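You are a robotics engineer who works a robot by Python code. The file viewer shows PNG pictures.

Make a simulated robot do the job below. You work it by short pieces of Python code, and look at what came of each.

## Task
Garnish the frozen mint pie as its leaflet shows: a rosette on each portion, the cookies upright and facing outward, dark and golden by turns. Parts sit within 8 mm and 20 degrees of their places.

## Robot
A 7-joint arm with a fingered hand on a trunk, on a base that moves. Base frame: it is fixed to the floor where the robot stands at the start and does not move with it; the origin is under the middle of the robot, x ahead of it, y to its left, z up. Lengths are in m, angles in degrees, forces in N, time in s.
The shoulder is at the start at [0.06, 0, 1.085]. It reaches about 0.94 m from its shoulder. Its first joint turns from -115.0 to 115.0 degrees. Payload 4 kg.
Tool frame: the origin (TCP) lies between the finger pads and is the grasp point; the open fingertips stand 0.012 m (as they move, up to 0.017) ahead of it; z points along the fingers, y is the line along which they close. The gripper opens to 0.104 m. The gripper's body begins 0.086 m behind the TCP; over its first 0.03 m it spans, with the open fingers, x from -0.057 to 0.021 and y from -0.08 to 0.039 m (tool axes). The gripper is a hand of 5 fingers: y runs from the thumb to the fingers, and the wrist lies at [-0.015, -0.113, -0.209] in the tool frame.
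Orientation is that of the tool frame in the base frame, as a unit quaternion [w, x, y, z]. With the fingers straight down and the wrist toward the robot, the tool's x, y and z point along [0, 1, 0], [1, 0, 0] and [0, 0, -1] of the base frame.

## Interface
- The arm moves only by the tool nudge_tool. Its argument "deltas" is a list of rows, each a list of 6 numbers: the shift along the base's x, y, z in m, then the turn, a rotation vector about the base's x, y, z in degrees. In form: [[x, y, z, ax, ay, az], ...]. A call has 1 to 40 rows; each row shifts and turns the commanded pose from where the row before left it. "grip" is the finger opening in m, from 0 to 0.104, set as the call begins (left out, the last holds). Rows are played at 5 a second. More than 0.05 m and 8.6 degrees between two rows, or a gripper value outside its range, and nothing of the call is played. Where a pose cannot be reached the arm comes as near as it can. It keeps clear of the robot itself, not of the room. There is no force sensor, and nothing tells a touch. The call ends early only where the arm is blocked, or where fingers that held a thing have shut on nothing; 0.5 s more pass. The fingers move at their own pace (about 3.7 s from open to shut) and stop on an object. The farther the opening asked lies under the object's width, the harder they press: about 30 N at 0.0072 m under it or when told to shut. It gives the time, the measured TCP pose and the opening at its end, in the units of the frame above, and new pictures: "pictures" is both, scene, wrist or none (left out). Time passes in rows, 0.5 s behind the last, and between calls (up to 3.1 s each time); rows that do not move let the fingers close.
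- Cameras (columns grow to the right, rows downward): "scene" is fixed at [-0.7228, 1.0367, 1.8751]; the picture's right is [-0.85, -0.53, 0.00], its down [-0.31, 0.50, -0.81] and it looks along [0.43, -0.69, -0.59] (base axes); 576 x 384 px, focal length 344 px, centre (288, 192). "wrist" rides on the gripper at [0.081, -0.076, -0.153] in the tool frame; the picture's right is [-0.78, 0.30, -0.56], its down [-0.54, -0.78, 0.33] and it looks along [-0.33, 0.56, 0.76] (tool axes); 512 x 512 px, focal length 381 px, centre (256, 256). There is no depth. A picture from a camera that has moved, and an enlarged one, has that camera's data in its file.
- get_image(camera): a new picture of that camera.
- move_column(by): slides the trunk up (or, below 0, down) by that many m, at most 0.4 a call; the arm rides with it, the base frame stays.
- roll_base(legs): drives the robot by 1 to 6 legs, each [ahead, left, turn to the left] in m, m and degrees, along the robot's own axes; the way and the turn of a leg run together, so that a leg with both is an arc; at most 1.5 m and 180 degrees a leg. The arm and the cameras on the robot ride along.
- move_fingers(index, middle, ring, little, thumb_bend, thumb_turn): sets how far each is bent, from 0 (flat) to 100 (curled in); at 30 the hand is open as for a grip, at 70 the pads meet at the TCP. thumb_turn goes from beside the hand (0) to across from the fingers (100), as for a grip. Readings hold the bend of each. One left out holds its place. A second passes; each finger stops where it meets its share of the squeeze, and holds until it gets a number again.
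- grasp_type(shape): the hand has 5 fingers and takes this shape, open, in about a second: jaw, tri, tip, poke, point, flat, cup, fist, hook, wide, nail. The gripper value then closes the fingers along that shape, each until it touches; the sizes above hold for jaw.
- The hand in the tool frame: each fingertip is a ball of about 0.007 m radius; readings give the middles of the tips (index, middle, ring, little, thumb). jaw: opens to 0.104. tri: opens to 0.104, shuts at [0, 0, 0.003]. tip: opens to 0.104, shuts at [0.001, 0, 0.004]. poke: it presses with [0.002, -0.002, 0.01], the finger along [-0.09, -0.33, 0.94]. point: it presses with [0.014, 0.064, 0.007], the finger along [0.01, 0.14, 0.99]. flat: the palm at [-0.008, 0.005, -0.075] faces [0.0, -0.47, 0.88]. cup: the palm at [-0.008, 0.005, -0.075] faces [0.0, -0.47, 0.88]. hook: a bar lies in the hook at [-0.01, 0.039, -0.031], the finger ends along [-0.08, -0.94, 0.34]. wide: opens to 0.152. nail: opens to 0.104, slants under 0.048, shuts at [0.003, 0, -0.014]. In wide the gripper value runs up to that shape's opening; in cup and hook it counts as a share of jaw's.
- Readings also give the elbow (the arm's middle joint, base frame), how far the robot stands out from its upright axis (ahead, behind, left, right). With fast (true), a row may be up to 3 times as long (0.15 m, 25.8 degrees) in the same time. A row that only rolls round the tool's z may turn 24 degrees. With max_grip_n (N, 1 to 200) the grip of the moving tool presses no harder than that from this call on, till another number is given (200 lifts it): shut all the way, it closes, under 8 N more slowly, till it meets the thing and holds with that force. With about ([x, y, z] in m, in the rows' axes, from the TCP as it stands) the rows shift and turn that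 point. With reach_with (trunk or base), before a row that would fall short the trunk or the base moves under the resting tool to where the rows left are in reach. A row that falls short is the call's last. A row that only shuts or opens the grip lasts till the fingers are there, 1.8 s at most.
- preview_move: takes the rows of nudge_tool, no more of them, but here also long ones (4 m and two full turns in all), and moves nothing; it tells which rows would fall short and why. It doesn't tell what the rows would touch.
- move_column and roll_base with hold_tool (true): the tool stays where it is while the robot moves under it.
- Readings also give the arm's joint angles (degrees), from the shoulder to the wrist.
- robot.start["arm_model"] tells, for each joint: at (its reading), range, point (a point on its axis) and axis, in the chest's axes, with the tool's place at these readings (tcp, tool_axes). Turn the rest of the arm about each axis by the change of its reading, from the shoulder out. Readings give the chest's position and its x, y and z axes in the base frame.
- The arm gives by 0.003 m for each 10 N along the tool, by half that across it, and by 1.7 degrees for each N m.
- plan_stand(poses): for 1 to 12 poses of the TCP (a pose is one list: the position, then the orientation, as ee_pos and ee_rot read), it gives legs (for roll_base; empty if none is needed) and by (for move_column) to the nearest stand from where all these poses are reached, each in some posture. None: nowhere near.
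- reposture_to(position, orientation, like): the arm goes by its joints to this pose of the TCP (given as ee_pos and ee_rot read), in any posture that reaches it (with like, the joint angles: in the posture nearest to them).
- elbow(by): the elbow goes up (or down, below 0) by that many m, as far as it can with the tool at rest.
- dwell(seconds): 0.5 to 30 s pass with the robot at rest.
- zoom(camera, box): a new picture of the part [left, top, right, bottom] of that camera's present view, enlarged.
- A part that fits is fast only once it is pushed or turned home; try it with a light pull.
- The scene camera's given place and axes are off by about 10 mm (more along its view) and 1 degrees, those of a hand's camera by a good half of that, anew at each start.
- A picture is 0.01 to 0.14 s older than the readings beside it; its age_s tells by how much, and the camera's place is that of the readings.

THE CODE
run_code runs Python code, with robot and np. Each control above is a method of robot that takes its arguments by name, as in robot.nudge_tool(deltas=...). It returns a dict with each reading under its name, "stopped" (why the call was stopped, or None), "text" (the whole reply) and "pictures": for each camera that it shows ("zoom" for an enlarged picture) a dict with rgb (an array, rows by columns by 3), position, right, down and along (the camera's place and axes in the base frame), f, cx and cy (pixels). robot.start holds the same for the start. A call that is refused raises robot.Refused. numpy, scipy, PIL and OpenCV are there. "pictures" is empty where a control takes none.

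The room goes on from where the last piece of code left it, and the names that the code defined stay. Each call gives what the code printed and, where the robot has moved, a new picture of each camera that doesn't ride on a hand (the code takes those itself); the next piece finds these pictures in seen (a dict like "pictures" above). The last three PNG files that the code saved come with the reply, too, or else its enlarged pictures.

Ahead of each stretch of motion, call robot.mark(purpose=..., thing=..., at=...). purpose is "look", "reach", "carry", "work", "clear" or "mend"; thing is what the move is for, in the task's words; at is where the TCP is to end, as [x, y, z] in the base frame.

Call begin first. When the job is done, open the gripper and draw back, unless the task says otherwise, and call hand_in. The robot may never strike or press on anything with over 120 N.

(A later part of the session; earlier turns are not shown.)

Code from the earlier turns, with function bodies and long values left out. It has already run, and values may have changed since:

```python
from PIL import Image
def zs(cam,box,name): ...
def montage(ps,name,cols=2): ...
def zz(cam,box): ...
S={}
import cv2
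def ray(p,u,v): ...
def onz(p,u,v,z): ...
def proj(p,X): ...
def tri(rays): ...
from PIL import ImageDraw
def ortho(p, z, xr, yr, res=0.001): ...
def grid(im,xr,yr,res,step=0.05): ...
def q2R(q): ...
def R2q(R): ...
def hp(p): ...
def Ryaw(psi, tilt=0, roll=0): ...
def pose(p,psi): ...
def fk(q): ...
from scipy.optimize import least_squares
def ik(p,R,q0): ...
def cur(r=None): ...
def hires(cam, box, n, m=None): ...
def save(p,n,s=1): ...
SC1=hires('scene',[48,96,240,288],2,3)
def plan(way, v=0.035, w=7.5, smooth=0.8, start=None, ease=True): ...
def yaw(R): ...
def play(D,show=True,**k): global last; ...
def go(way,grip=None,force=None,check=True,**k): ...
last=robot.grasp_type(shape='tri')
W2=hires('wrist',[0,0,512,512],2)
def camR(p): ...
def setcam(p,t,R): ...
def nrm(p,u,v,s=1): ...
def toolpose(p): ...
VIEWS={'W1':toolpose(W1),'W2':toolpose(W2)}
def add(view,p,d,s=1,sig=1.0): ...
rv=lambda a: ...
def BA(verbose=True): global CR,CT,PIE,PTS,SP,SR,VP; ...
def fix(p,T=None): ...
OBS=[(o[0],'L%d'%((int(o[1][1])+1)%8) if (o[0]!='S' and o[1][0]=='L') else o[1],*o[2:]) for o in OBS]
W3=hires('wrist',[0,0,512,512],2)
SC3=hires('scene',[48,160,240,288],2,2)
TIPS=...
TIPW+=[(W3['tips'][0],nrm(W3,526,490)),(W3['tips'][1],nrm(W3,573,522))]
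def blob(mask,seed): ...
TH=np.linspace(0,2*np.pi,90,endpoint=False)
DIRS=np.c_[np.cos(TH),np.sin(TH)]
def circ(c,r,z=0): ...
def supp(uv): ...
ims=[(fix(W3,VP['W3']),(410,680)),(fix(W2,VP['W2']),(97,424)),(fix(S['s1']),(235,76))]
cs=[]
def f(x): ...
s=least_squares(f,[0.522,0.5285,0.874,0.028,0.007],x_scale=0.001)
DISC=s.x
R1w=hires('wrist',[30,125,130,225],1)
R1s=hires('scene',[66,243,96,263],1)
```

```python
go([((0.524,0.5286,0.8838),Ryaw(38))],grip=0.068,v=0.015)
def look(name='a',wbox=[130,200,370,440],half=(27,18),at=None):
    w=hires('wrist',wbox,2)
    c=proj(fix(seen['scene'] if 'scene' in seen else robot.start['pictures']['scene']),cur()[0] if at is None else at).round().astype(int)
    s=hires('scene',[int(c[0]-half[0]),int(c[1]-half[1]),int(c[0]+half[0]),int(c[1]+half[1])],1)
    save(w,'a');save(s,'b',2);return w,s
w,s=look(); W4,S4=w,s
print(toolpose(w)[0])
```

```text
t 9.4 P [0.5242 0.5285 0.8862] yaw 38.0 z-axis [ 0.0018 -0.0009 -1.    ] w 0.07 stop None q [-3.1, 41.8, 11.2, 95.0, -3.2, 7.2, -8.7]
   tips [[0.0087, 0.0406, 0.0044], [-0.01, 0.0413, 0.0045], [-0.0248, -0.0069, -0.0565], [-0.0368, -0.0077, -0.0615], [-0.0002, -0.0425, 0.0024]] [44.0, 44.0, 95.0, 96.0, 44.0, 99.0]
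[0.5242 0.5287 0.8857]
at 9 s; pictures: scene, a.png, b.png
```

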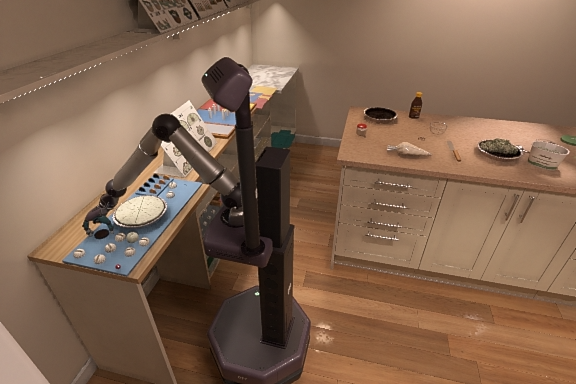

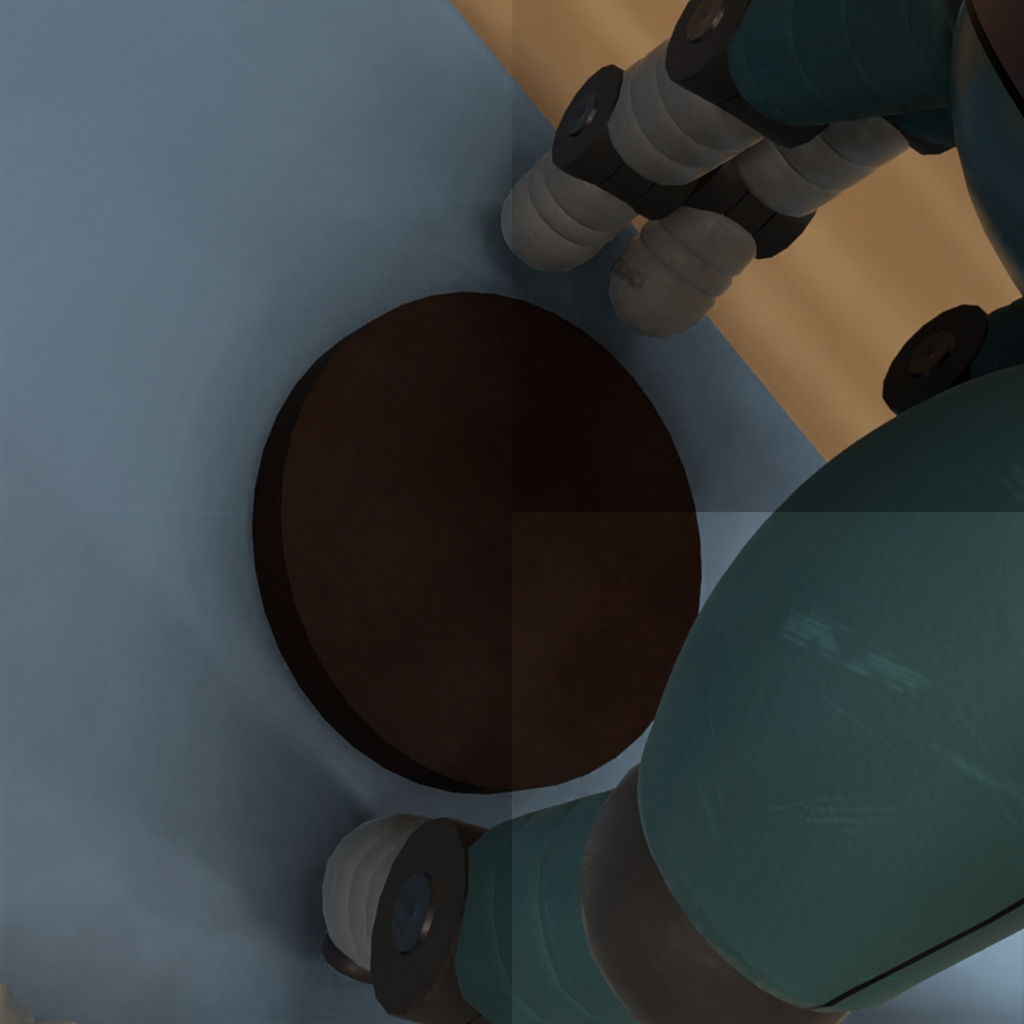

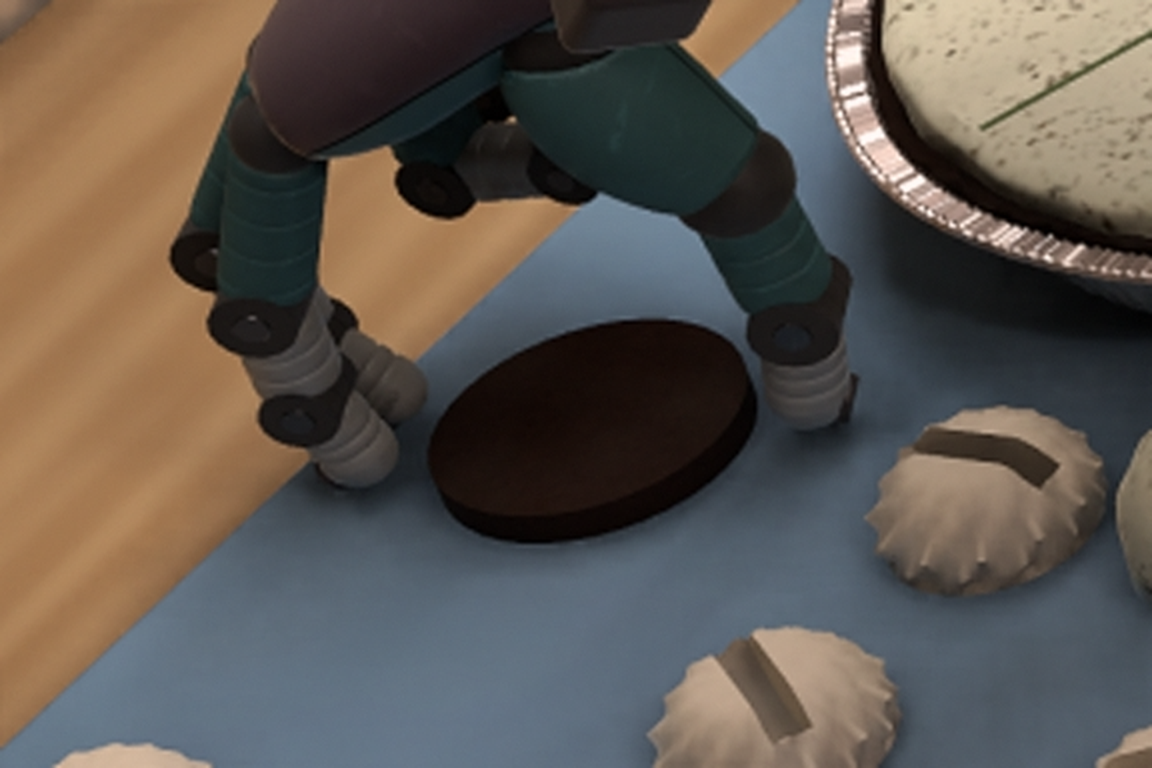

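```python
T4=toolpose(W4);w=fix(W4);sc=fix(S4)
def totool(X,T): return (np.array(X)-T[0])@T[1]
for n,a,b in [('idx tip',(554,218),(358,452)),('mid tip',(662,284),(392,390)),('idx DIP cap',(583,116),(294,424)),('idx PIP cap',(706,17),(251,327)),('thumb IP cap',(411,912),(789,337)),('thumb tip',(402,895),(805,390)),('ring PIP',(932,353),(428,190))]:
    X,e=tri([ray(w,*a),ray(sc,b[0]/2,b[1]/2)]);print(n,totool(X,T4),X,e)
c=blob((w['rgb'][...,2]<40)&(w['rgb'][...,0].astype(int)>=w['rgb'][...,1].astype(int)-2),(450,500))
def f(x): return supp(proj(w,np.vstack([circ(x,0.0289),circ(x,0.0289,0.0071)])))-supp(c)
s=least_squares(f,DISC[:3],x_scale=0.001,loss='cauchy');print(s.x,totool(s.x,T4),np.median(np.abs(s.fun)))
print(last['text'])
```

```text
idx tip [0.0095 0.0396 0.004 ] [0.5494 0.5606 0.8817] [0.0001, 0.0001]
mid tip [-0.0076  0.0391  0.0028] [0.5597 0.5469 0.8829] [0.0006, 0.0006]
idx DIP cap [ 0.0171  0.0442 -0.0105] [0.5484 0.5694 0.8962] [0.0, 0.0]
idx PIP cap [ 0.0196  0.0427 -0.0376] [0.5456 0.5705 0.9232] [0.0001, 0.0001]
thumb IP cap [ 0.0101 -0.0484 -0.0192] [0.4799 0.5068 0.9048] [0.0, 0.0]
thumb tip [ 0.     -0.0424  0.003 ] [0.4908 0.5025 0.8825] [0.0002, 0.0002]
ring PIP [-0.0214  0.0246 -0.0357] [0.5566 0.5271 0.9214] [0.0002, 0.0002]
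[0.5229 0.5292 0.874 ] [ 0.0012 -0.0007  0.0116] 0.514537157644753
time: 9.4
ee_pos: [0.5242, 0.5285, 0.8862]
ee_rot: [0.001, 0.438, 0.899, 0.0]
width: 0.07
shape: tri
bend: [44.0, 44.0, 95.0, 96.0, 44.0, 99.0]
fingertips: [[0.0087, 0.0406, 0.0044], [-0.01, 0.0413, 0.0045], [-0.0248, -0.0069, -0.0565], [-0.0368, -0.0077, -0.0615], [-0.0002, -0.0425, 0.0024]]
joint angles: [-3.1, 41.8, 11.2, 95.0, -3.2, 7.2, -8.7]
elbow: [0.2445, 0.298, 1.348]
joints allow a turn about the tool's z of: [160.0, -140.0]
trunk travel left (down, up): [-0.665, 0.325]
robot x, y, heading: [-0.0281, 0.1949, 17.4]
stands out: [0.699, 0.276, 0.283, 0.276]
chest position: [-0.028, 0.2025, 1.0856]
chest axes: [[0.9545, 0.2981, -0.0019], [-0.2981, 0.9545, -0.001], [0.0015, 0.0015, 1.0]]
at 9 s; pictures: none, as the robot has not moved
```

```python
Z6=[0]*6
play([[0,0,-0.0015,0,0,0]]+[Z6]*5,grip=0.0,max_grip_n=6)
W5,S5=look();print(toolpose(W5)[0])
```

```text
t 11.2 P [0.5253 0.5282 0.8837] yaw 38.0 z-axis [ 0.0018 -0.0009 -1.    ] w 0.052 stop None q [-3.0, 42.0, 11.2, 95.0, -3.2, 7.0, -8.8]
   tips [[0.0094, 0.0324, 0.0039], [-0.0088, 0.032, 0.0038], [-0.0251, -0.0072, -0.0595], [-0.0353, -0.008, -0.0643], [-0.0006, -0.0352, 0.0024]] [50.0, 51.0, 98.0, 99.0, 50.0, 100.0]
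[0.5255 0.5283 0.8834]
at 11 s; pictures: scene, a.png, b.png
```

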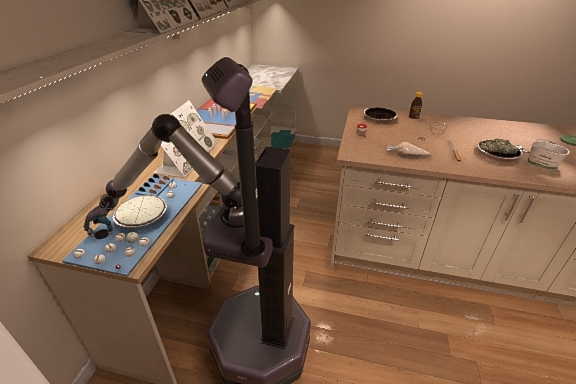

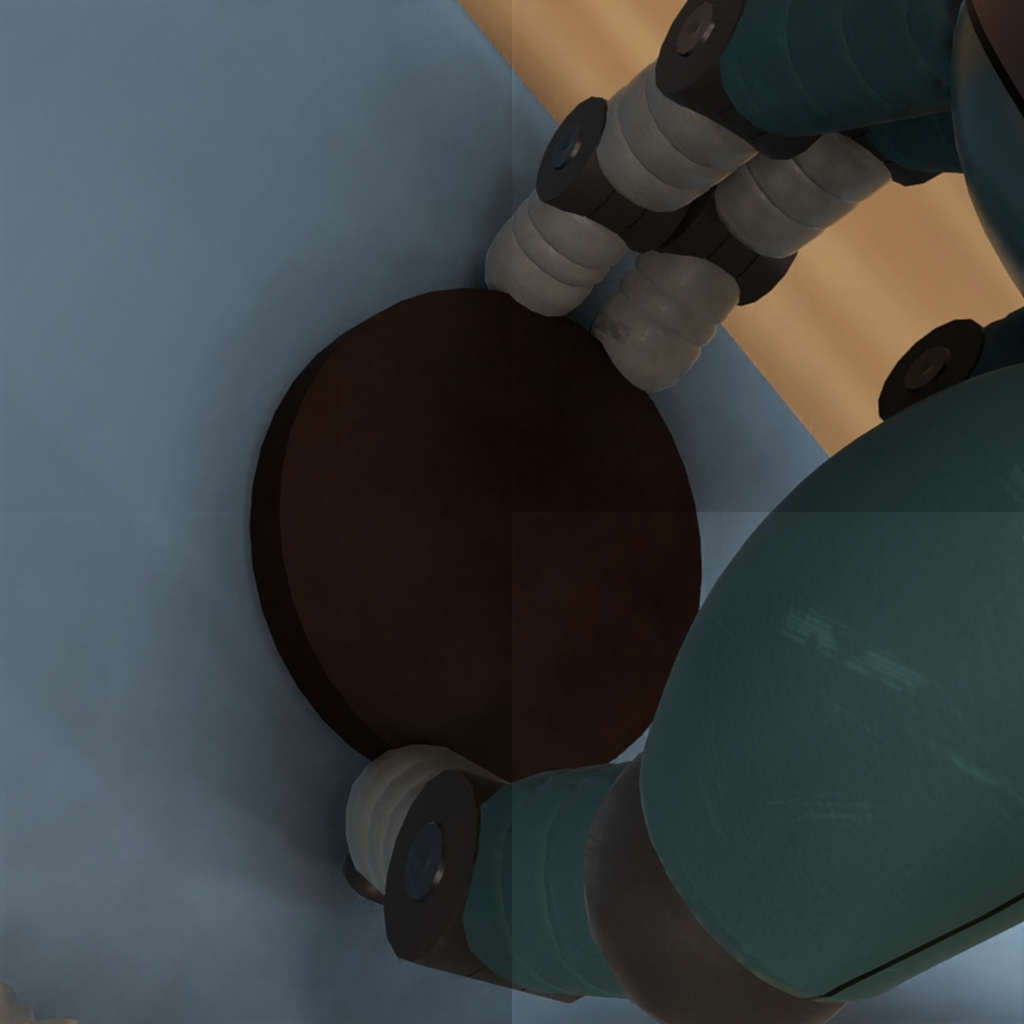

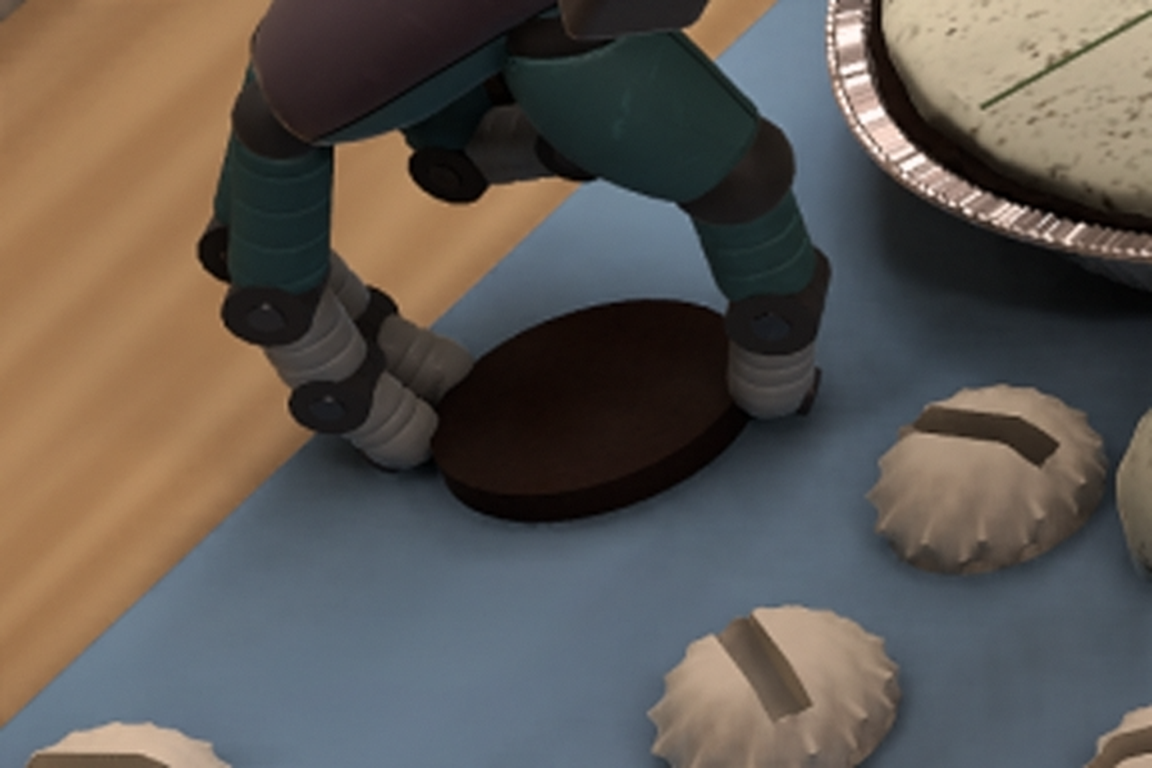

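```python
robot.mark(purpose='carry',thing='dark chocolate disc',at=[0.4862,0.3547,0.924])
P,R=cur()
go([(P+[0,0,0.016],R,0.008),(P+[-0.002,-0.01,0.06],R,0.022),((0.505,0.45,0.955),Ryaw(30)),((0.4862,0.3547,0.94),Ryaw(20))],v=0.03)
W6=hires('wrist',[0,0,512,512],2);save(W6,'a')
SC6=hires('scene',[96,170,192,234],2);save(SC6,'b');print(toolpose(W6)[0])
```

```text
t 14.1 P [0.4839 0.3527 0.9398] yaw 20.0 z-axis [-0.0072  0.0002 -1.    ] w 0.0516 stop None q [15.4, 22.2, 12.7, 116.2, 1.5, 5.6, -9.3]
   tips [[0.0088, 0.0315, 0.0039], [-0.0088, 0.032, 0.0038], [-0.0252, -0.0038, -0.0665], [-0.0371, -0.0056, -0.0712], [-0.0006, -0.0352, 0.0024]] [51.0, 51.0, 100.0, 100.0, 50.0, 100.0]
[0.4831 0.3534 0.9398]
at 14 s; pictures: scene, a.png, b.png
```

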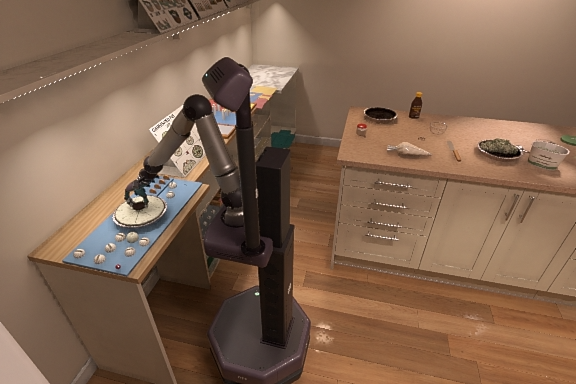

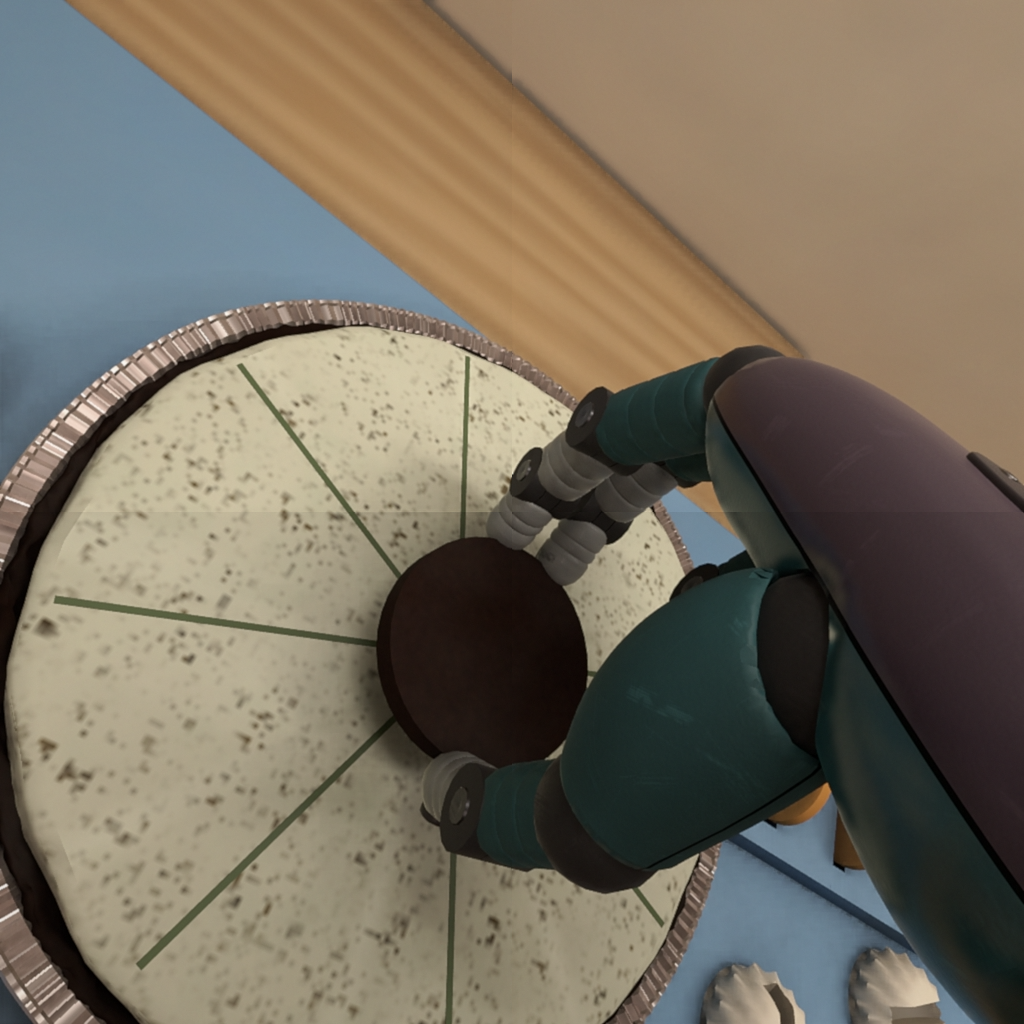

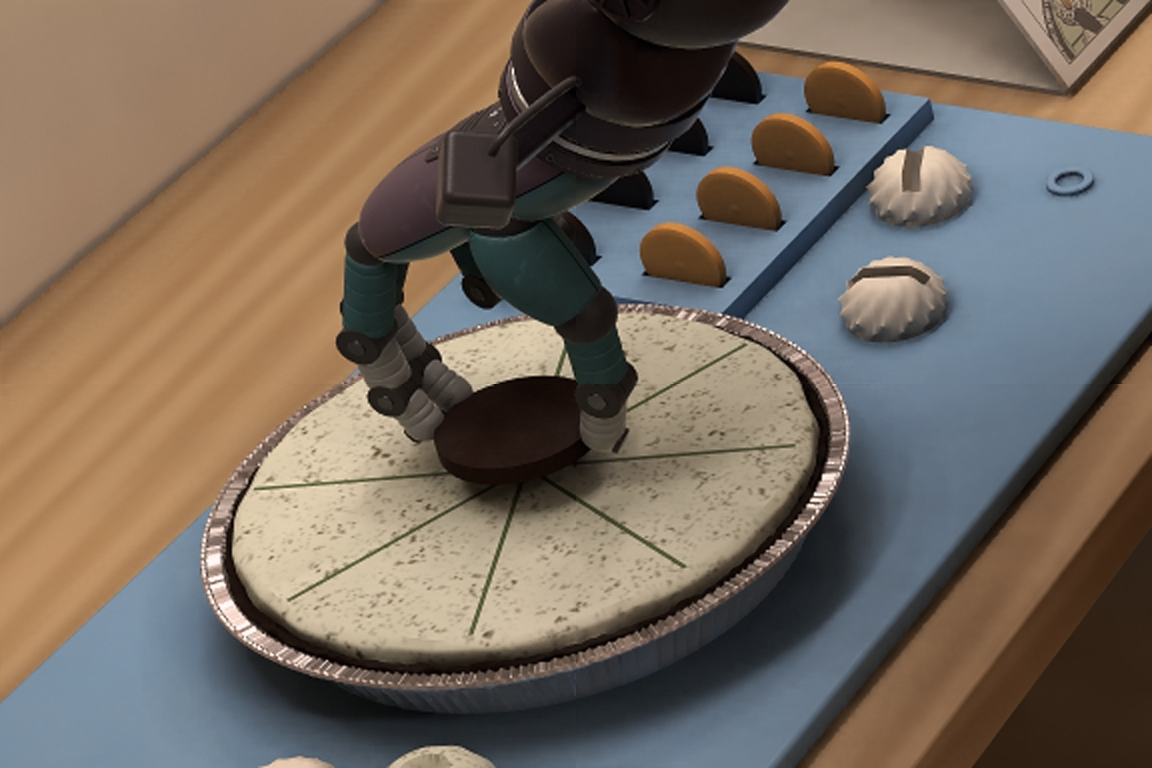

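```python
VIEWS['W6']=toolpose(W6)
add('W6',W6,{'L1':(467.5,357),'L2':(239,365),'L3':(55,600),'L4':(139,967),'L6':(662,922)})
s=BA()
w=fix(W6,VP['W6']);sc=fix(SC6)
def dm(p,t): a=p['rgb'].astype(int);return (a[...,2]<t)&(a[...,0]>a[...,1]+3)
c1=blob(dm(w,45),(480,640));c2=blob(dm(sc,42),(510,430))
def f(x): 
    X=np.vstack([circ(x,0.0289),circ(x,0.0289,0.0071)]);return np.r_[supp(proj(w,X))-supp(c1),supp(proj(sc,X))-supp(c2)]
s=least_squares(f,[0.484,0.353,0.928],x_scale=0.001,loss='cauchy');print(s.x,totool(s.x,VP['W6']),np.median(np.abs(s.fun)))
print('delta',PIE[:3]-s.x)
dD=PIE[:3]-s.x
xr=(0.25,0.75);yr=(0.0,0.72)
save(grid(ortho(fix(SC1),0.872,xr,yr,0.0006),xr,yr,0.0006),'a')
```

```text
cost 30.98465446912435 87 wrist [-0.0001  0.     -0.0007] [ 0.4857 -0.065   0.7641] sd [0.0007 0.0008 0.0009] 
scene [ 0.0091 -0.0044 -0.0085] [-0.8907 -0.0061  0.3466] 
pie [0.4855 0.3549 0.9129] -4.447504768693307 0.09640673544931957 sd [0.001  0.0006 0.0011 0.0034 0.0003]
r1a [0.4783 0.6414 0.8874]
r1b [0.4821 0.636  0.8864]
r4a [0.4497 0.5102 0.8911]
rFL [0.6482 0.2619 0.8844]
rNR [0.5917 0.0679 0.8829]
ring [0.503  0.073  0.8757]
W1 [-0.0002 -0.0001  0.0007] [-0.019  -0.0072  0.0165]
W2 [-0.0003  0.0004 -0.0006] [-0.0028  0.0414 -0.0136]
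W3 [-0.0005 -0.0003  0.0004] [ 0.007  -0.0028  0.0156]
W6 [ 0.0011  0.     -0.0005] [ 0.0099 -0.0129 -0.0328]
4.417821917972864
[0.483  0.3546 0.9272] [ 0.0014 -0.0008  0.0121] 25.893891699907087
delta [ 0.0026  0.0003 -0.0143]
at 14 s; pictures: a.png
```

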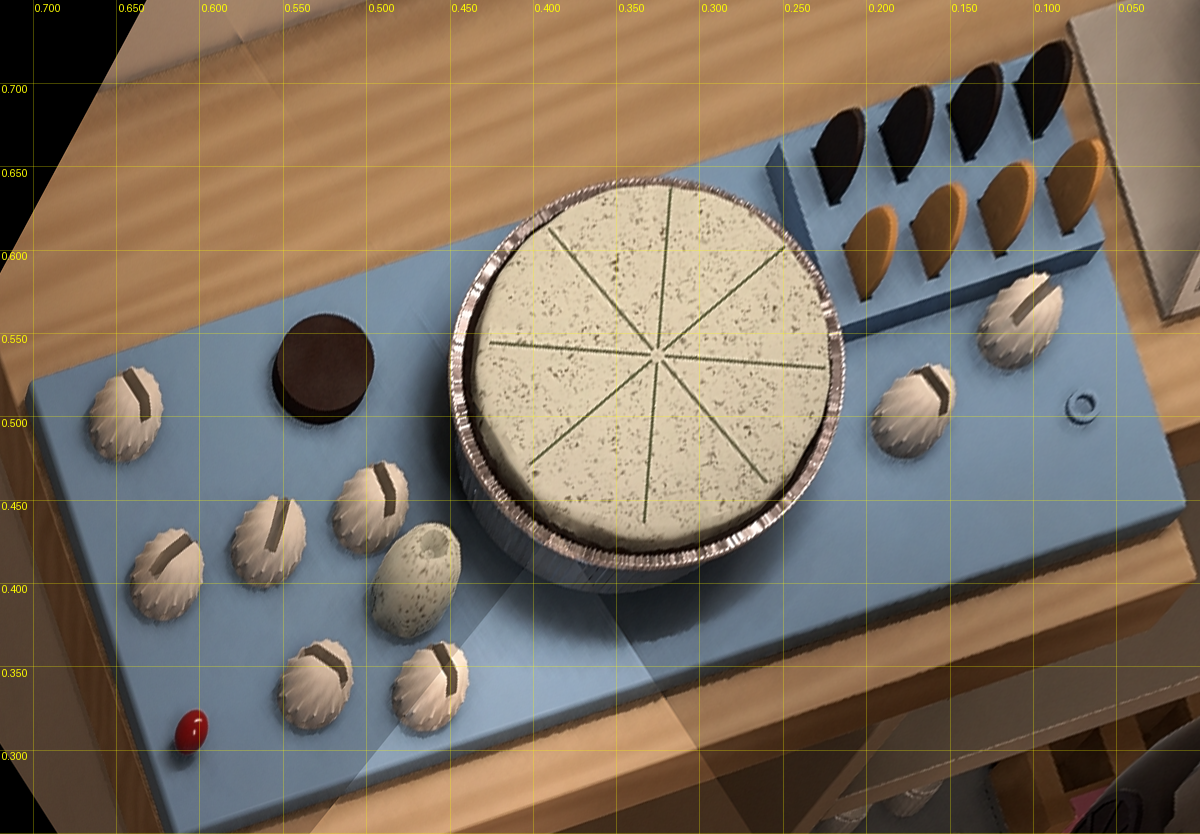

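```python
def shift(d,v=0.006,grip=None,force=None,wait=0,turn=(0,0,0)):
    d=np.r_[np.array(d,float),turn];n=max(1,int(np.ceil(np.linalg.norm(d[:3])/v)))
    wts=np.ones(n) if n<2 else np.r_[np.ones(n-1),0.6,0.3]
    D=[d*k/wts.sum() for k in wts]+[Z6]*wait;kw={}
    if grip is not None: kw['grip']=grip
    if force is not None: kw['max_grip_n']=force
    return play(D,**kw)
shift([0.0026,0.0003,-0.0148])
robot.mark(purpose='clear',thing='dark chocolate disc',at=[0.486,0.355,0.95])
play([Z6],grip=0.068)
W7=hires('wrist',[0,0,512,512],2);save(W7,'a')
w=fix(W5);sc=fix(S5);T5=toolpose(W5)
for n,a,b in [('idx DIP cap',(568,150),(325,407)),('idx PIP cap',(696,30),(264,314)),('thumb IP cap',(425,860),(769,325))]:
    X,e=tri([ray(w,*a),ray(sc,b[0]/2,b[1]/2)]);print(n,totool(X,T5),e)
SS=hires('scene',[112,224,154,252],1);save(SS,'b',2)
```

```text
t 15.4 P [0.4867 0.3536 0.9254] yaw 20.0 z-axis [ 0.0002  0.0072 -1.    ] w 0.0515 stop None q [15.3, 24.5, 12.5, 116.2, 1.3, 3.0, -9.5]
   tips [[0.0088, 0.0315, 0.0039], [-0.0088, 0.032, 0.0038], [-0.0252, -0.0038, -0.0665], [-0.0371, -0.0056, -0.0712], [-0.0016, -0.0365, 0.0029]] [51.0, 51.0, 100.0, 100.0, 49.0, 100.0]
t 16.8 P [0.4868 0.3536 0.9255] yaw 20.0 z-axis [ 0.0002  0.0072 -1.    ] w 0.0696 stop None q [15.3, 24.5, 12.5, 116.2, 1.3, 3.0, -9.5]
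   tips [[0.0092, 0.0415, 0.0037], [-0.0093, 0.041, 0.0045], [-0.0253, -0.0065, -0.0571], [-0.0372, -0.008, -0.0647], [0.0001, -0.0422, 0.0032]] [44.0, 44.0, 96.0, 97.0, 43.0, 99.0]
idx DIP cap [ 0.0176  0.0383 -0.0109] [0.0001, 0.0001]
idx PIP cap [ 0.0203  0.0403 -0.0375] [0.0001, 0.0001]
thumb IP cap [ 0.0096 -0.0438 -0.018 ] [0.0003, 0.0003]
at 17 s; pictures: scene, a.png, b.png
```

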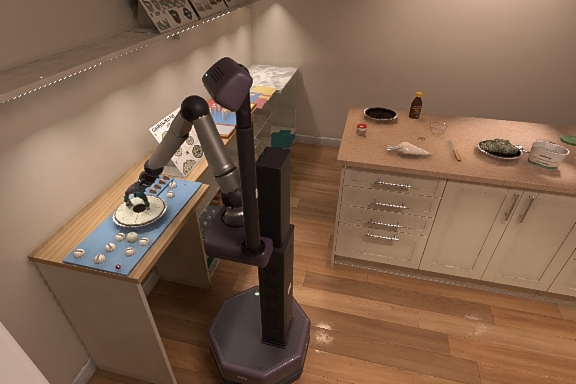

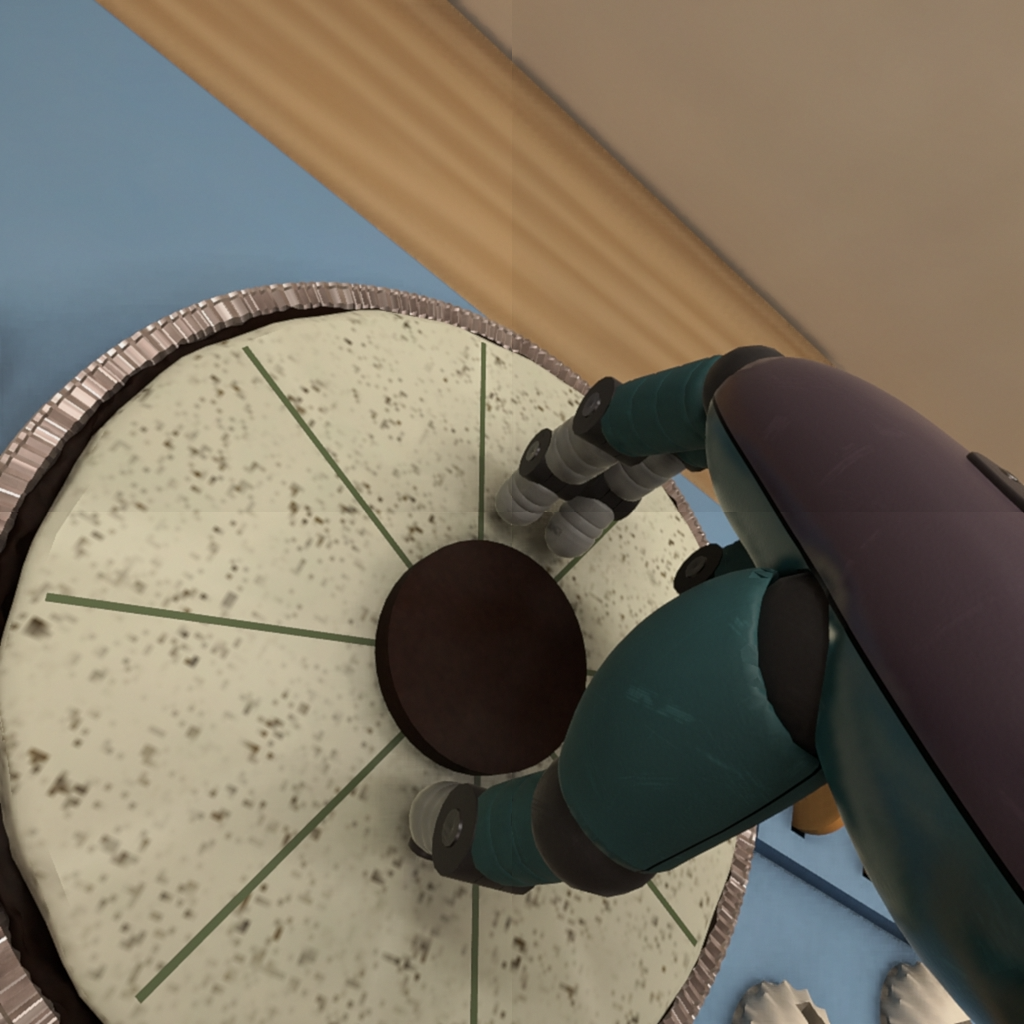

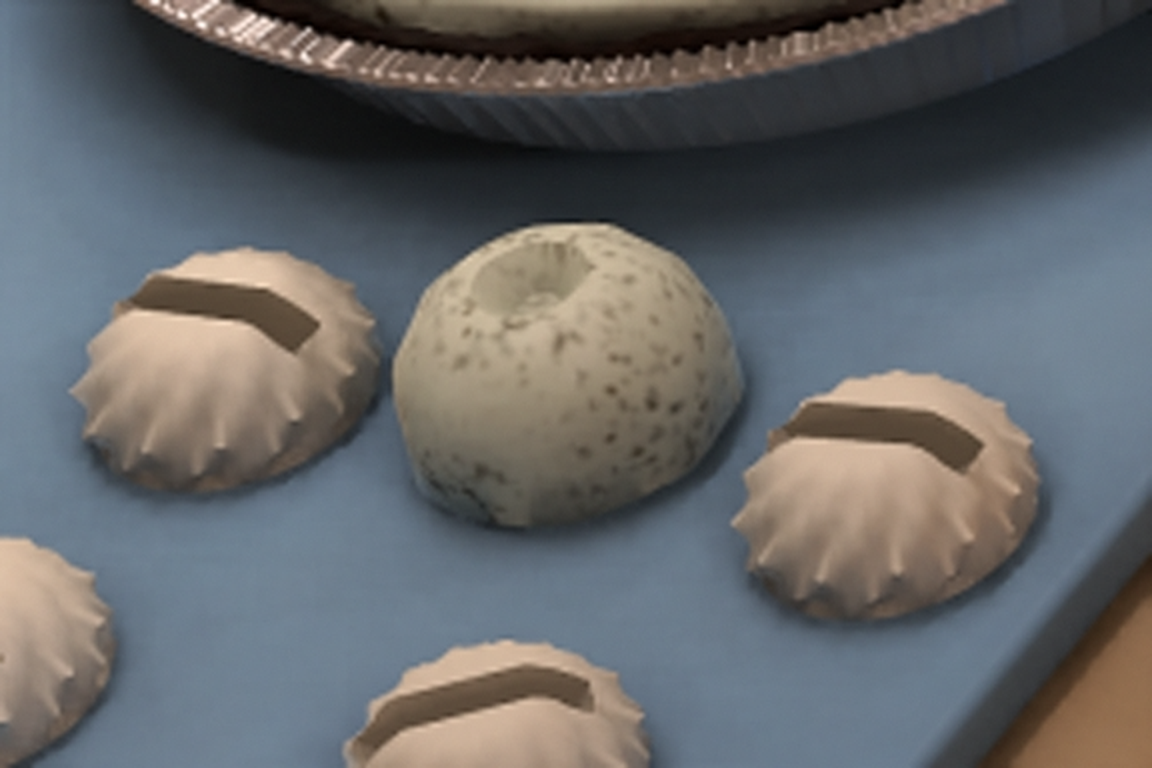

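```python
ZB=0.872
def warm(p): a=cv2.GaussianBlur(p['rgb'],(0,0),0.8).astype(int);return a[...,0]>a[...,2]+2
def overlay(p,curves,s=1,col=(0,255,0),dots=()):
    I=Image.fromarray(p['rgb']);I=I.resize((int(I.width*s),int(I.height*s)),Image.LANCZOS);d=ImageDraw.Draw(I)
    for X in curves:
        uv=proj(p,np.array(X))*s-0.5;d.line([tuple(a) for a in uv]+[tuple(uv[0])],fill=col)
    for X in dots:
        u,v=proj(p,np.array(X))*s;d.ellipse([u-2,v-2,u+2,v+2],fill=(255,0,0))
    return np.array(I)
w=fix(R1w,VP['W3']);sc=fix(R1s)
cw=supp(blob(warm(w),(350,280)));cs_=supp(blob(warm(sc),(250,220)))
def slotpts(c,a,g):
    L,W_,he,sk,ht=g;u=np.array([np.cos(a),np.sin(a),0]);n=np.array([-u[1],u[0],0])
    pr=[(-L,he),(-sk,ht),(sk,ht),(L,he)]
    return np.array([c+u*s_+n*W_+[0,0,h] for s_,h in pr]+[c+u*s_-n*W_+[0,0,h] for s_,h in pr[::-1]])
def body(c,pr): return np.vstack([circ(c,r,z) for r,z in pr])
def prof(x): return [(x[9],0),(x[10],x[11]),(np.hypot(x[4],x[5])+0.001,x[6]),(np.hypot(x[7],x[5]),x[8])]
def f(x):
    Q=slotpts(x[:3],x[3],x[4:9]);B=body(x[:3],prof(x))
    return np.r_[(proj(w,Q[[0,7,1,2]])-[(147,276),(210,323),(195,215),(308,115)]).ravel()/2,(proj(sc,Q[[0,7,1,6,5]])-(np.array([(880,187),(893,167),(847,170),(856,149),(781,150)])-[576,0])).ravel()/2,(supp(proj(w,B))-cw)/8,(supp(proj(sc,B))-cs_)/6,(x[2]-ZB)/0.0005]
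s=least_squares(f,[0.493,0.646,ZB,0.5,0.015,0.0033,0.015,0.008,0.022,0.02,0.0215,0.007],x_scale=0.001);print(s.x,s.fun[:18].round(1));RG_=s.x[4:9];RPR=prof(s.x)
o=[overlay(p,[slotpts(s.x[:3],s.x[3],RG_)]+[circ(s.x[:3],r,z) for r,z in RPR]) for p in (w,sc)]
sc=fix(SS)
ol=np.array([(392,375),(420,295),(500,235),(560,222),(615,224),(685,262),(732,325),(745,380),(738,410),(690,470),(620,510),(525,527),(495,526),(440,505),(415,470)])/2
def scoop(x): return [(x[2],0),(x[2],x[3])]+[(x[2]*np.cos(t),x[3]+x[4]*np.sin(t)) for t in np.linspace(0.2,1.15,6)]
def f(x): return np.r_[supp(proj(sc,body([x[0],x[1],ZB],scoop(x))))-supp(ol),3*(proj(sc,[x[0],x[1],ZB+scoop(x)[-1][1]])-[533/2,279/2])]
s=least_squares(f,[0.385,0.478,0.023,0.01,0.023],x_scale=0.001);print(s.x,scoop(s.x));SCO=s.x
o.append(overlay(sc,[circ([*s.x[:2],ZB],r,z) for r,z in scoop(s.x)]))
montage(o,'a')
```

```text
[0.4935 0.647  0.8722 0.5625 0.016  0.0037 0.0147 0.0094 0.0198 0.0206 0.0215 0.0077] [ 0.3  0.3 -0.1 -0.2  1.2 -0.2  0.5 -1.1 -0.3  0.1  0.5 -0.7 -0.8  1.1  2.1  0.8  1.2  0.1]
[0.3909 0.4757 0.0234 0.011  0.0195] [(np.float64(0.02341196740204765), 0), (np.float64(0.02341196740204765), np.float64(0.011033977404247323)), (np.float64(0.022945286772255546), np.float64(0.01490417255669397)), (np.float64(0.021653940759237954), np.float64(0.018440270843388513)), (np.float64(0.019583236292844752), np.float64(0.021709805299316483)), (np.float64(0.016807701194513604), np.float64(0.024595100377788146)), (np.float64(0.013427231218351179), np.float64(0.026992309895104562)), (np.float64(0.00956349465012576), np.float64(0.02881515461356919))]
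at 17 s; pictures: a.png
```

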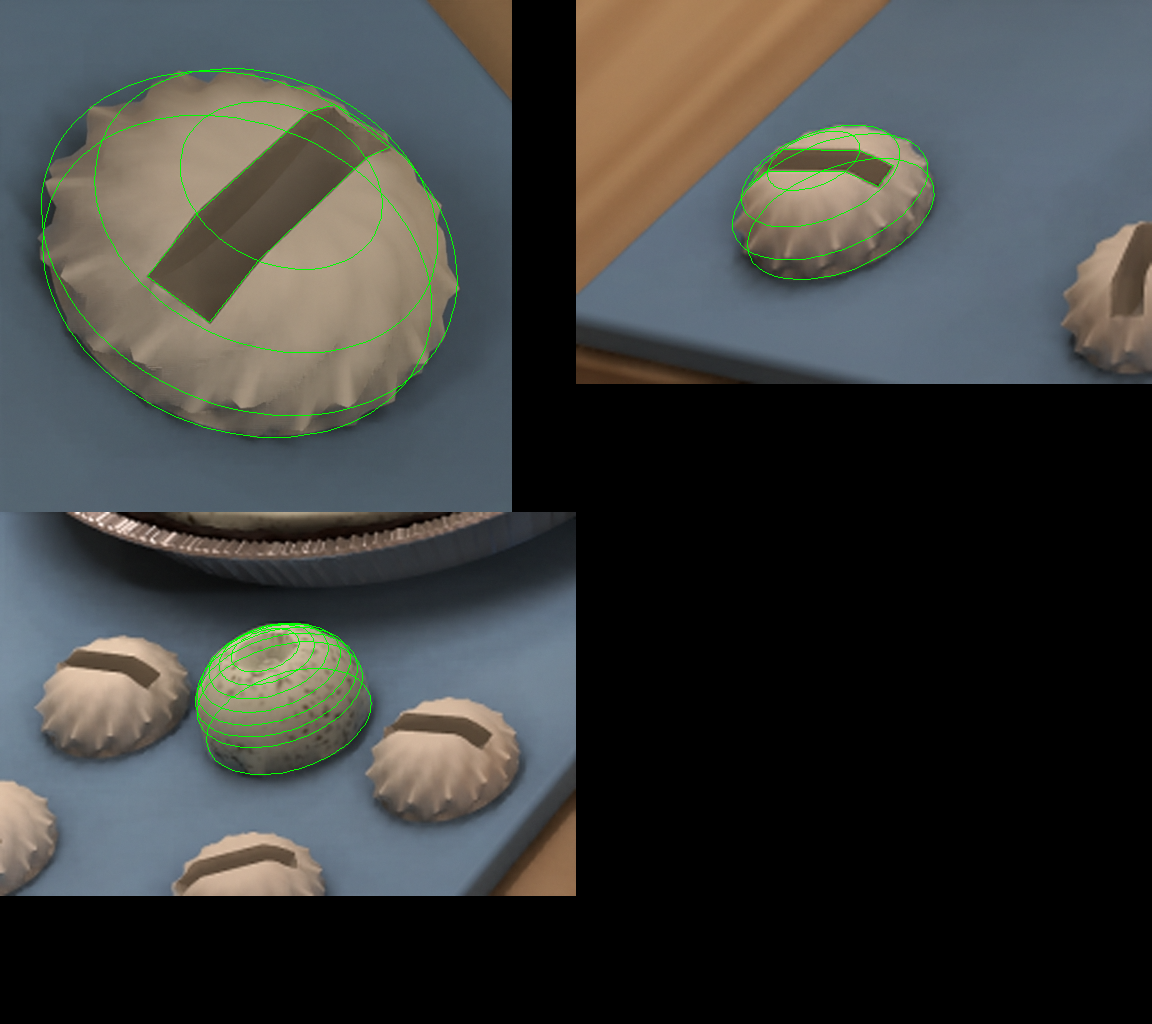

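```python
from scipy.ndimage import map_coordinates
from scipy.optimize import minimize
def samp(g,uv): return map_coordinates(g,[uv[...,1]-0.5,uv[...,0]-0.5],order=1,mode='nearest')
def slotscore(p,g,c,a,e):
    Q=slotpts(np.array(c),a,RG_);Q2=np.roll(Q,-1,0)
    n=[4,10,4,4,4,10,4,4];A=[];N=[]
    U=proj(p,Q);U2=np.roll(U,-1,0);ar=np.sign(np.sum(U[:,0]*U2[:,1]-U[:,1]*U2[:,0]))
    for u,u2,k in zip(U,U2,n):
        t=(np.arange(k)+0.5)/k;A.append(u+np.outer(t,u2-u));d=(u2-u)/np.linalg.norm(u2-u);N.append(np.tile([d[1]*ar,-d[0]*ar],(k,1)))
    A=np.vstack(A);N=np.vstack(N)
    return np.clip(samp(g,A+N*e)-samp(g,A-N*e),-0.3,0.6).mean()
def fitslot(ps,c0,a0=None,freez=False,rng=0.004):
    c0=np.array(c0,float);x=np.r_[c0,a0 or 0]
    for mm in (1.2,0.4):
        G=[]
        for p in ps:
            e=max(0.8,mm*0.001*p['f']/((c0-p['position'])@p['along']));G.append((p,cv2.GaussianBlur(np.log(p['rgb'][...,0].astype(np.float32)+10),(0,0),e*0.7),e))
        sc=lambda x:sum(slotscore(p,g,x[:3],x[3],e) for p,g,e in G)/len(G)
        if mm>1:
            As=np.radians(np.arange(0,180,10)) if a0 is None else a0+np.radians([-10,0,10])
            x=max((np.r_[c0+[dx,dy,0],a] for dx in np.arange(-rng,rng+1e-6,0.002) for dy in np.arange(-rng,rng+1e-6,0.002) for a in As),key=sc)
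        K=np.diag([0.001,0.001,0.001,0.05])[[0,1,2,3] if freez else [0,1,3]]
        s=minimize(lambda d:-sc(x+d@K),np.zeros(len(K)),method='Nelder-Mead',options=dict(initial_simplex=np.vstack([np.zeros(len(K)),np.eye(len(K))*mm*0.7]),xatol=0.01,fatol=1e-5));x=x+s.x@K
    return x,-s.fun
def szoom(X,h=(24,16)):
    c=proj(fix(robot.start['pictures']['scene']),np.array(X)).round().astype(int)
    return fix(hires('scene',[int(c[0]-h[0]),int(c[1]-h[1]),int(c[0]+h[0]),int(c[1]+h[1])],1))
def crop(p,X,r,size=384):
    u,v=proj(p,np.array(X));rr=r*p['f']/((np.array(X)-p['position'])@p['along']);k=size/2/rr
    M=np.array([[k,0,size/2-k*u+(k-1)*0.5],[0,k,size/2-k*v+(k-1)*0.5]]);q=dict(p);q['rgb']=cv2.warpAffine(p['rgb'],M,(size,size),flags=cv2.INTER_CUBIC)
    q['f']=p['f']*k;q['cx']=(p['cx']-u)*k+size/2;q['cy']=(p['cy']-v)*k+size/2;return q
def rosov(p,x,size=288): return overlay(crop(p,x[:3]+[0,0,0.01],0.035,size),[slotpts(x[:3],x[3],RG_),circ(x[:3],*RPR[0]),circ(x[:3],*RPR[1])])
ROS={};o=[]
for k,c in {1:(0.4935,0.647),2:(0.398,0.621),3:(0.417,0.561),4:(0.438,0.500),5:(0.331,0.533),6:(0.332,0.465),7:(0.495,0.176),8:(0.548,0.113)}.items():
    p=szoom([*c,ZB]);x,q=fitslot([p],[*c,ZB]);ROS[k]=x;print(k,x[:3],np.degrees(x[3]).round(1),q);o.append(rosov(p,x))
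montage(o,'a',4)
def handsph(w):
    # spheres (x,y,z,r) in the tool frame for the tri shape at opening w
    yt=w/2+0.006;ch=[]
    ch.append([(0.009,yt,0.004,0.007),(0.009,0.0383+(w-0.052)*0.36,-0.0107+(0.052-w)*0.05,0.009),(0.011,0.0403+(w-0.052)*0.16,-0.037,0.0098),(0.012,0.02,-0.072,0.012)])
    ch.append([(-0.009,yt,0.004,0.007),(-0.009,0.042+(w-0.052)*0.38,-0.009+(0.052-w)*0.05,0.009),(-0.009,0.049+(w-0.052)*0.2,-0.038,0.0098),(-0.009,0.025,-0.075,0.012)])
    ch.append([(0,-w/2-0.008,0.003,0.008),(0,-0.0438-(w-0.052)*0.3,-0.018,0.0105),(0,-0.034-(w-0.052)*0.15,-0.048,0.012),(0,-0.025,-0.08,0.02)])
    ch.append([(-0.03,0.0246,-0.0357,0.01),(-0.027,-0.003,-0.043,0.009)])
    ch.append([(-0.046,0.018,-0.045,0.01),(-0.04,-0.006,-0.05,0.009)])
    return np.vstack([np.linspace(a,b,5) for c in ch for a,b in zip(c[:-1],c[1:])])
def sdrev(X,c,pr):
    q=np.c_[np.linalg.norm(X[:,:2]-np.array(c)[:2],axis=1),X[:,2]-c[2]]
    pl=np.array(list(pr)+[(0,pr[-1][1])]);d=np.full(len(X),9.)
    for a,b in zip(pl[:-1],pl[1:]):
        t=np.clip((q-a)@(b-a)/((b-a)@(b-a)),0,1);d=np.minimum(d,np.linalg.norm(q-a-np.outer(t,b-a),axis=1))
    ins=(q[:,1]<pr[-1][1])&(q[:,0]<np.interp(q[:,1],pl[:-1,1],pl[:-1,0]));return np.where(ins,-d,d)
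PIEPR=[(0.09,0),(0.108,0.031),(0.116,0.032),(0.116,0.036),(0.1,0.041)]
OBJ={'pie':([*PIE[:2],ZB],PIEPR),'disc':(PIE[:3],[(0.029,0),(0.029,0.007)]),'scoop':([*SCO[:2],ZB],scoop(SCO))}
for k in ROS: OBJ['R%d'%k]=(ROS[k][:3],RPR)
def clear(P,R,w,skip=()):
    H=handsph(w);X=np.array(P)+H[:,:3]@R.T
    return min((round(float((sdrev(X,c,pr)-H[:,3]).min()),4),n) for n,(c,pr) in OBJ.items() if n not in skip)
for a in range(0,131,10): print(a,clear([*SCO[:2],ZB+0.0145],Ryaw(a),0.058,['scoop']))
for k in ROS:
    for a in (np.degrees(ROS[k][3])-90,np.degrees(ROS[k][3])+90): print(k,round(a),clear(ROS[k][:3]+[0,0,0.012],Ryaw(a),0.052,['scoop','R%d'%k]))
```

```text
1 [0.4939 0.6465 0.872 ] 30.4 0.42488953471183777
2 [0.3988 0.6227 0.872 ] 130.3 0.33568763732910156
3 [0.4185 0.5615 0.872 ] 165.8 0.31517428159713745
4 [0.4385 0.5003 0.872 ] 21.2 0.4186829626560211
5 [0.3338 0.5337 0.872 ] 55.4 0.3753211796283722
6 [0.3322 0.4646 0.872 ] 25.2 0.41485148668289185
7 [0.4961 0.1769 0.872 ] 38.4 0.4548809230327606
8 [0.5489 0.1142 0.872 ] 131.8 0.27931785583496094
0 (-0.0068, 'R4')
10 (-0.009, 'R4')
20 (-0.0084, 'R4')
30 (-0.0079, 'R4')
40 (-0.0095, 'R4')
50 (-0.0085, 'R4')
60 (-0.0049, 'R4')
70 (-0.0002, 'R4')
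80 (0.0011, 'pie')
90 (-0.0056, 'pie')
100 (-0.0111, 'pie')
110 (-0.0116, 'pie')
120 (-0.0119, 'pie')
130 (-0.012, 'pie')
1 -60 (0.0531, 'R2')
1 120 (0.0564, 'R2')
2 40 (0.0293, 'R1')
2 220 (0.0224, 'R3')
3 76 (0.0043, 'R2')
3 256 (0.0045, 'R4')
4 -69 (-0.0125, 'pie')
4 111 (-0.0108, 'pie')
5 -35 (0.0201, 'R6')
5 145 (0.0282, 'R6')
6 -65 (0.0109, 'R5')
6 115 (0.0046, 'R5')
7 -52 (0.015, 'R8')
7 128 (0.0114, 'pie')
8 42 (0.0502, 'R7')
8 222 (0.0384, 'R7')
at 17 s; pictures: a.png
```

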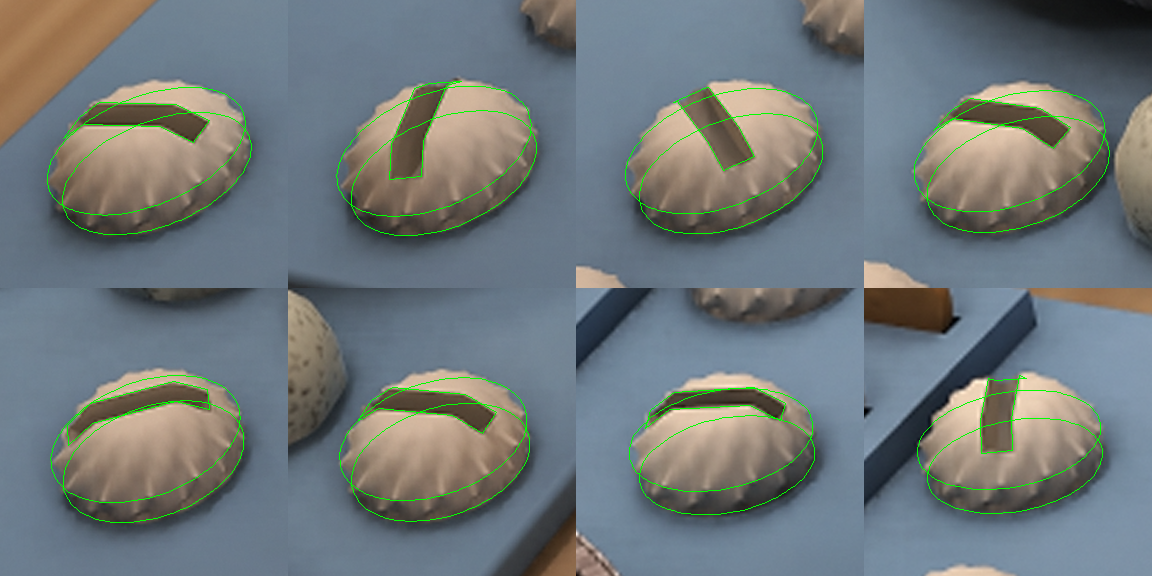

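```python
for a in (72,74,76,78): print(a,[clear([*SCO[:2],ZB+h],Ryaw(a),0.055,['scoop']) for h in (0.014,0.016,0.018)])
def pathclear(way,w,skip=(),**k):
    D=plan(way,**k);P,R=cur();out=[]
    for d in D:
        for _ in range(2):
            P=P+d[:3]/2;R=rv(np.radians(d[3:]/2))@R;out.append(clear(P,R,w,skip))
    pv=robot.preview_move(deltas=D.tolist());print('rows',len(D),'min clear',min(out),pv['text'].split('\n')[0]);return min(out)[0],'every row is in reach' in pv['text']
P,R=cur()
way=[(P+[0,0,0.025],R,0.015),((0.42,0.44,0.955),Ryaw(65)),((*SCO[:2],0.925),Ryaw(75))]
c,ok=pathclear(way,0.064)
assert ok and c>0
robot.mark(purpose='reach',thing='mint scoop',at=[*SCO[:2],ZB+0.016])
D=plan(way);print(D[:3])
```

```text
72 [(0.0009, 'R4'), (0.0017, 'R4'), (0.0027, 'R4')]
74 [(0.0019, 'R4'), (0.0027, 'R4'), (0.0037, 'R4')]
76 [(0.003, 'R4'), (0.0037, 'R4'), (0.0044, 'pie')]
78 [(0.0029, 'pie'), (0.0029, 'pie'), (0.0029, 'pie')]
rows 11 min clear (0.0039, 'disc') every row is in reach
[[ 0.      0.      0.0069  0.      0.      0.    ]
 [-0.001   0.0013  0.0126  0.      0.      0.    ]
 [-0.0061  0.0079  0.006  -0.0423 -0.0164  4.8107]]
at 17 s; pictures: scene
```

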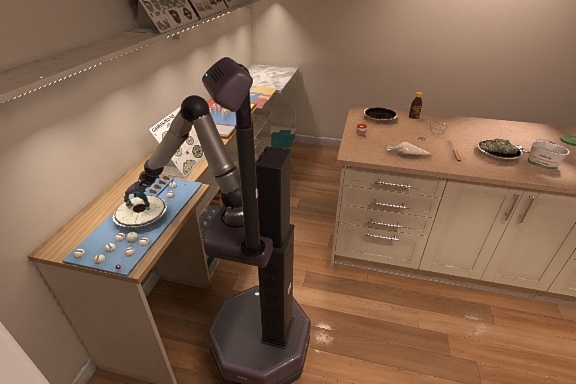

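```python
play(D,grip=0.064)
W8=hires('wrist',[0,0,512,512],2);save(W8,'a');T8=toolpose(W8);print(T8[0])
sc=szoom([*SCO[:2],0.91],(36,24));save(sc,'b',2)
w=fix(W8)
for k in ROS:
    u=proj(w,ROS[k][:3]+[0,0,0.02])
    if 60<u[0]<600 and 60<u[1]<960: x,q=fitslot([w],ROS[k][:3],ROS[k][3]);print(k,x-ROS[k],q)
d=szoom(PIE[:3])
montage([overlay(crop(w,[*SCO[:2],0.885],0.04),[circ([*SCO[:2],ZB],r,z) for r,z in [scoop(SCO)[i] for i in (0,1,-1)]]),overlay(d,[circ(PIE[:3],0.029),circ(PIE[:3],0.029,0.007)])],'c')
```

```text
t 19.8 P [0.3896 0.4767 0.9274] yaw 74.9 z-axis [ 0.0032 -0.0065 -1.    ] w 0.064 stop None q [39.7, 38.2, 56.5, 114.4, -7.2, 18.2, -47.9]
   tips [[0.0092, 0.0396, 0.0035], [-0.0099, 0.0393, 0.0038], [-0.0246, -0.0067, -0.0566], [-0.0373, -0.009, -0.0625], [0.0002, -0.0405, 0.0034]] [45.0, 46.0, 95.0, 96.0, 45.0, 99.0]
[0.3901 0.4766 0.9274]
2 [ 0.0002  0.0002  0.     -0.0411] 0.4046463966369629
3 [0.0004 0.0011 0.     0.0527] 0.2150101661682129
4 [-0.0011  0.0002  0.      0.0343] 0.3464159071445465
5 [-0.0015  0.      0.     -0.0003] 0.4090650677680969
6 [-0.0013  0.0004  0.      0.0299] 0.4263574481010437
at 20 s; pictures: scene, a.png, b.png, c.png
```

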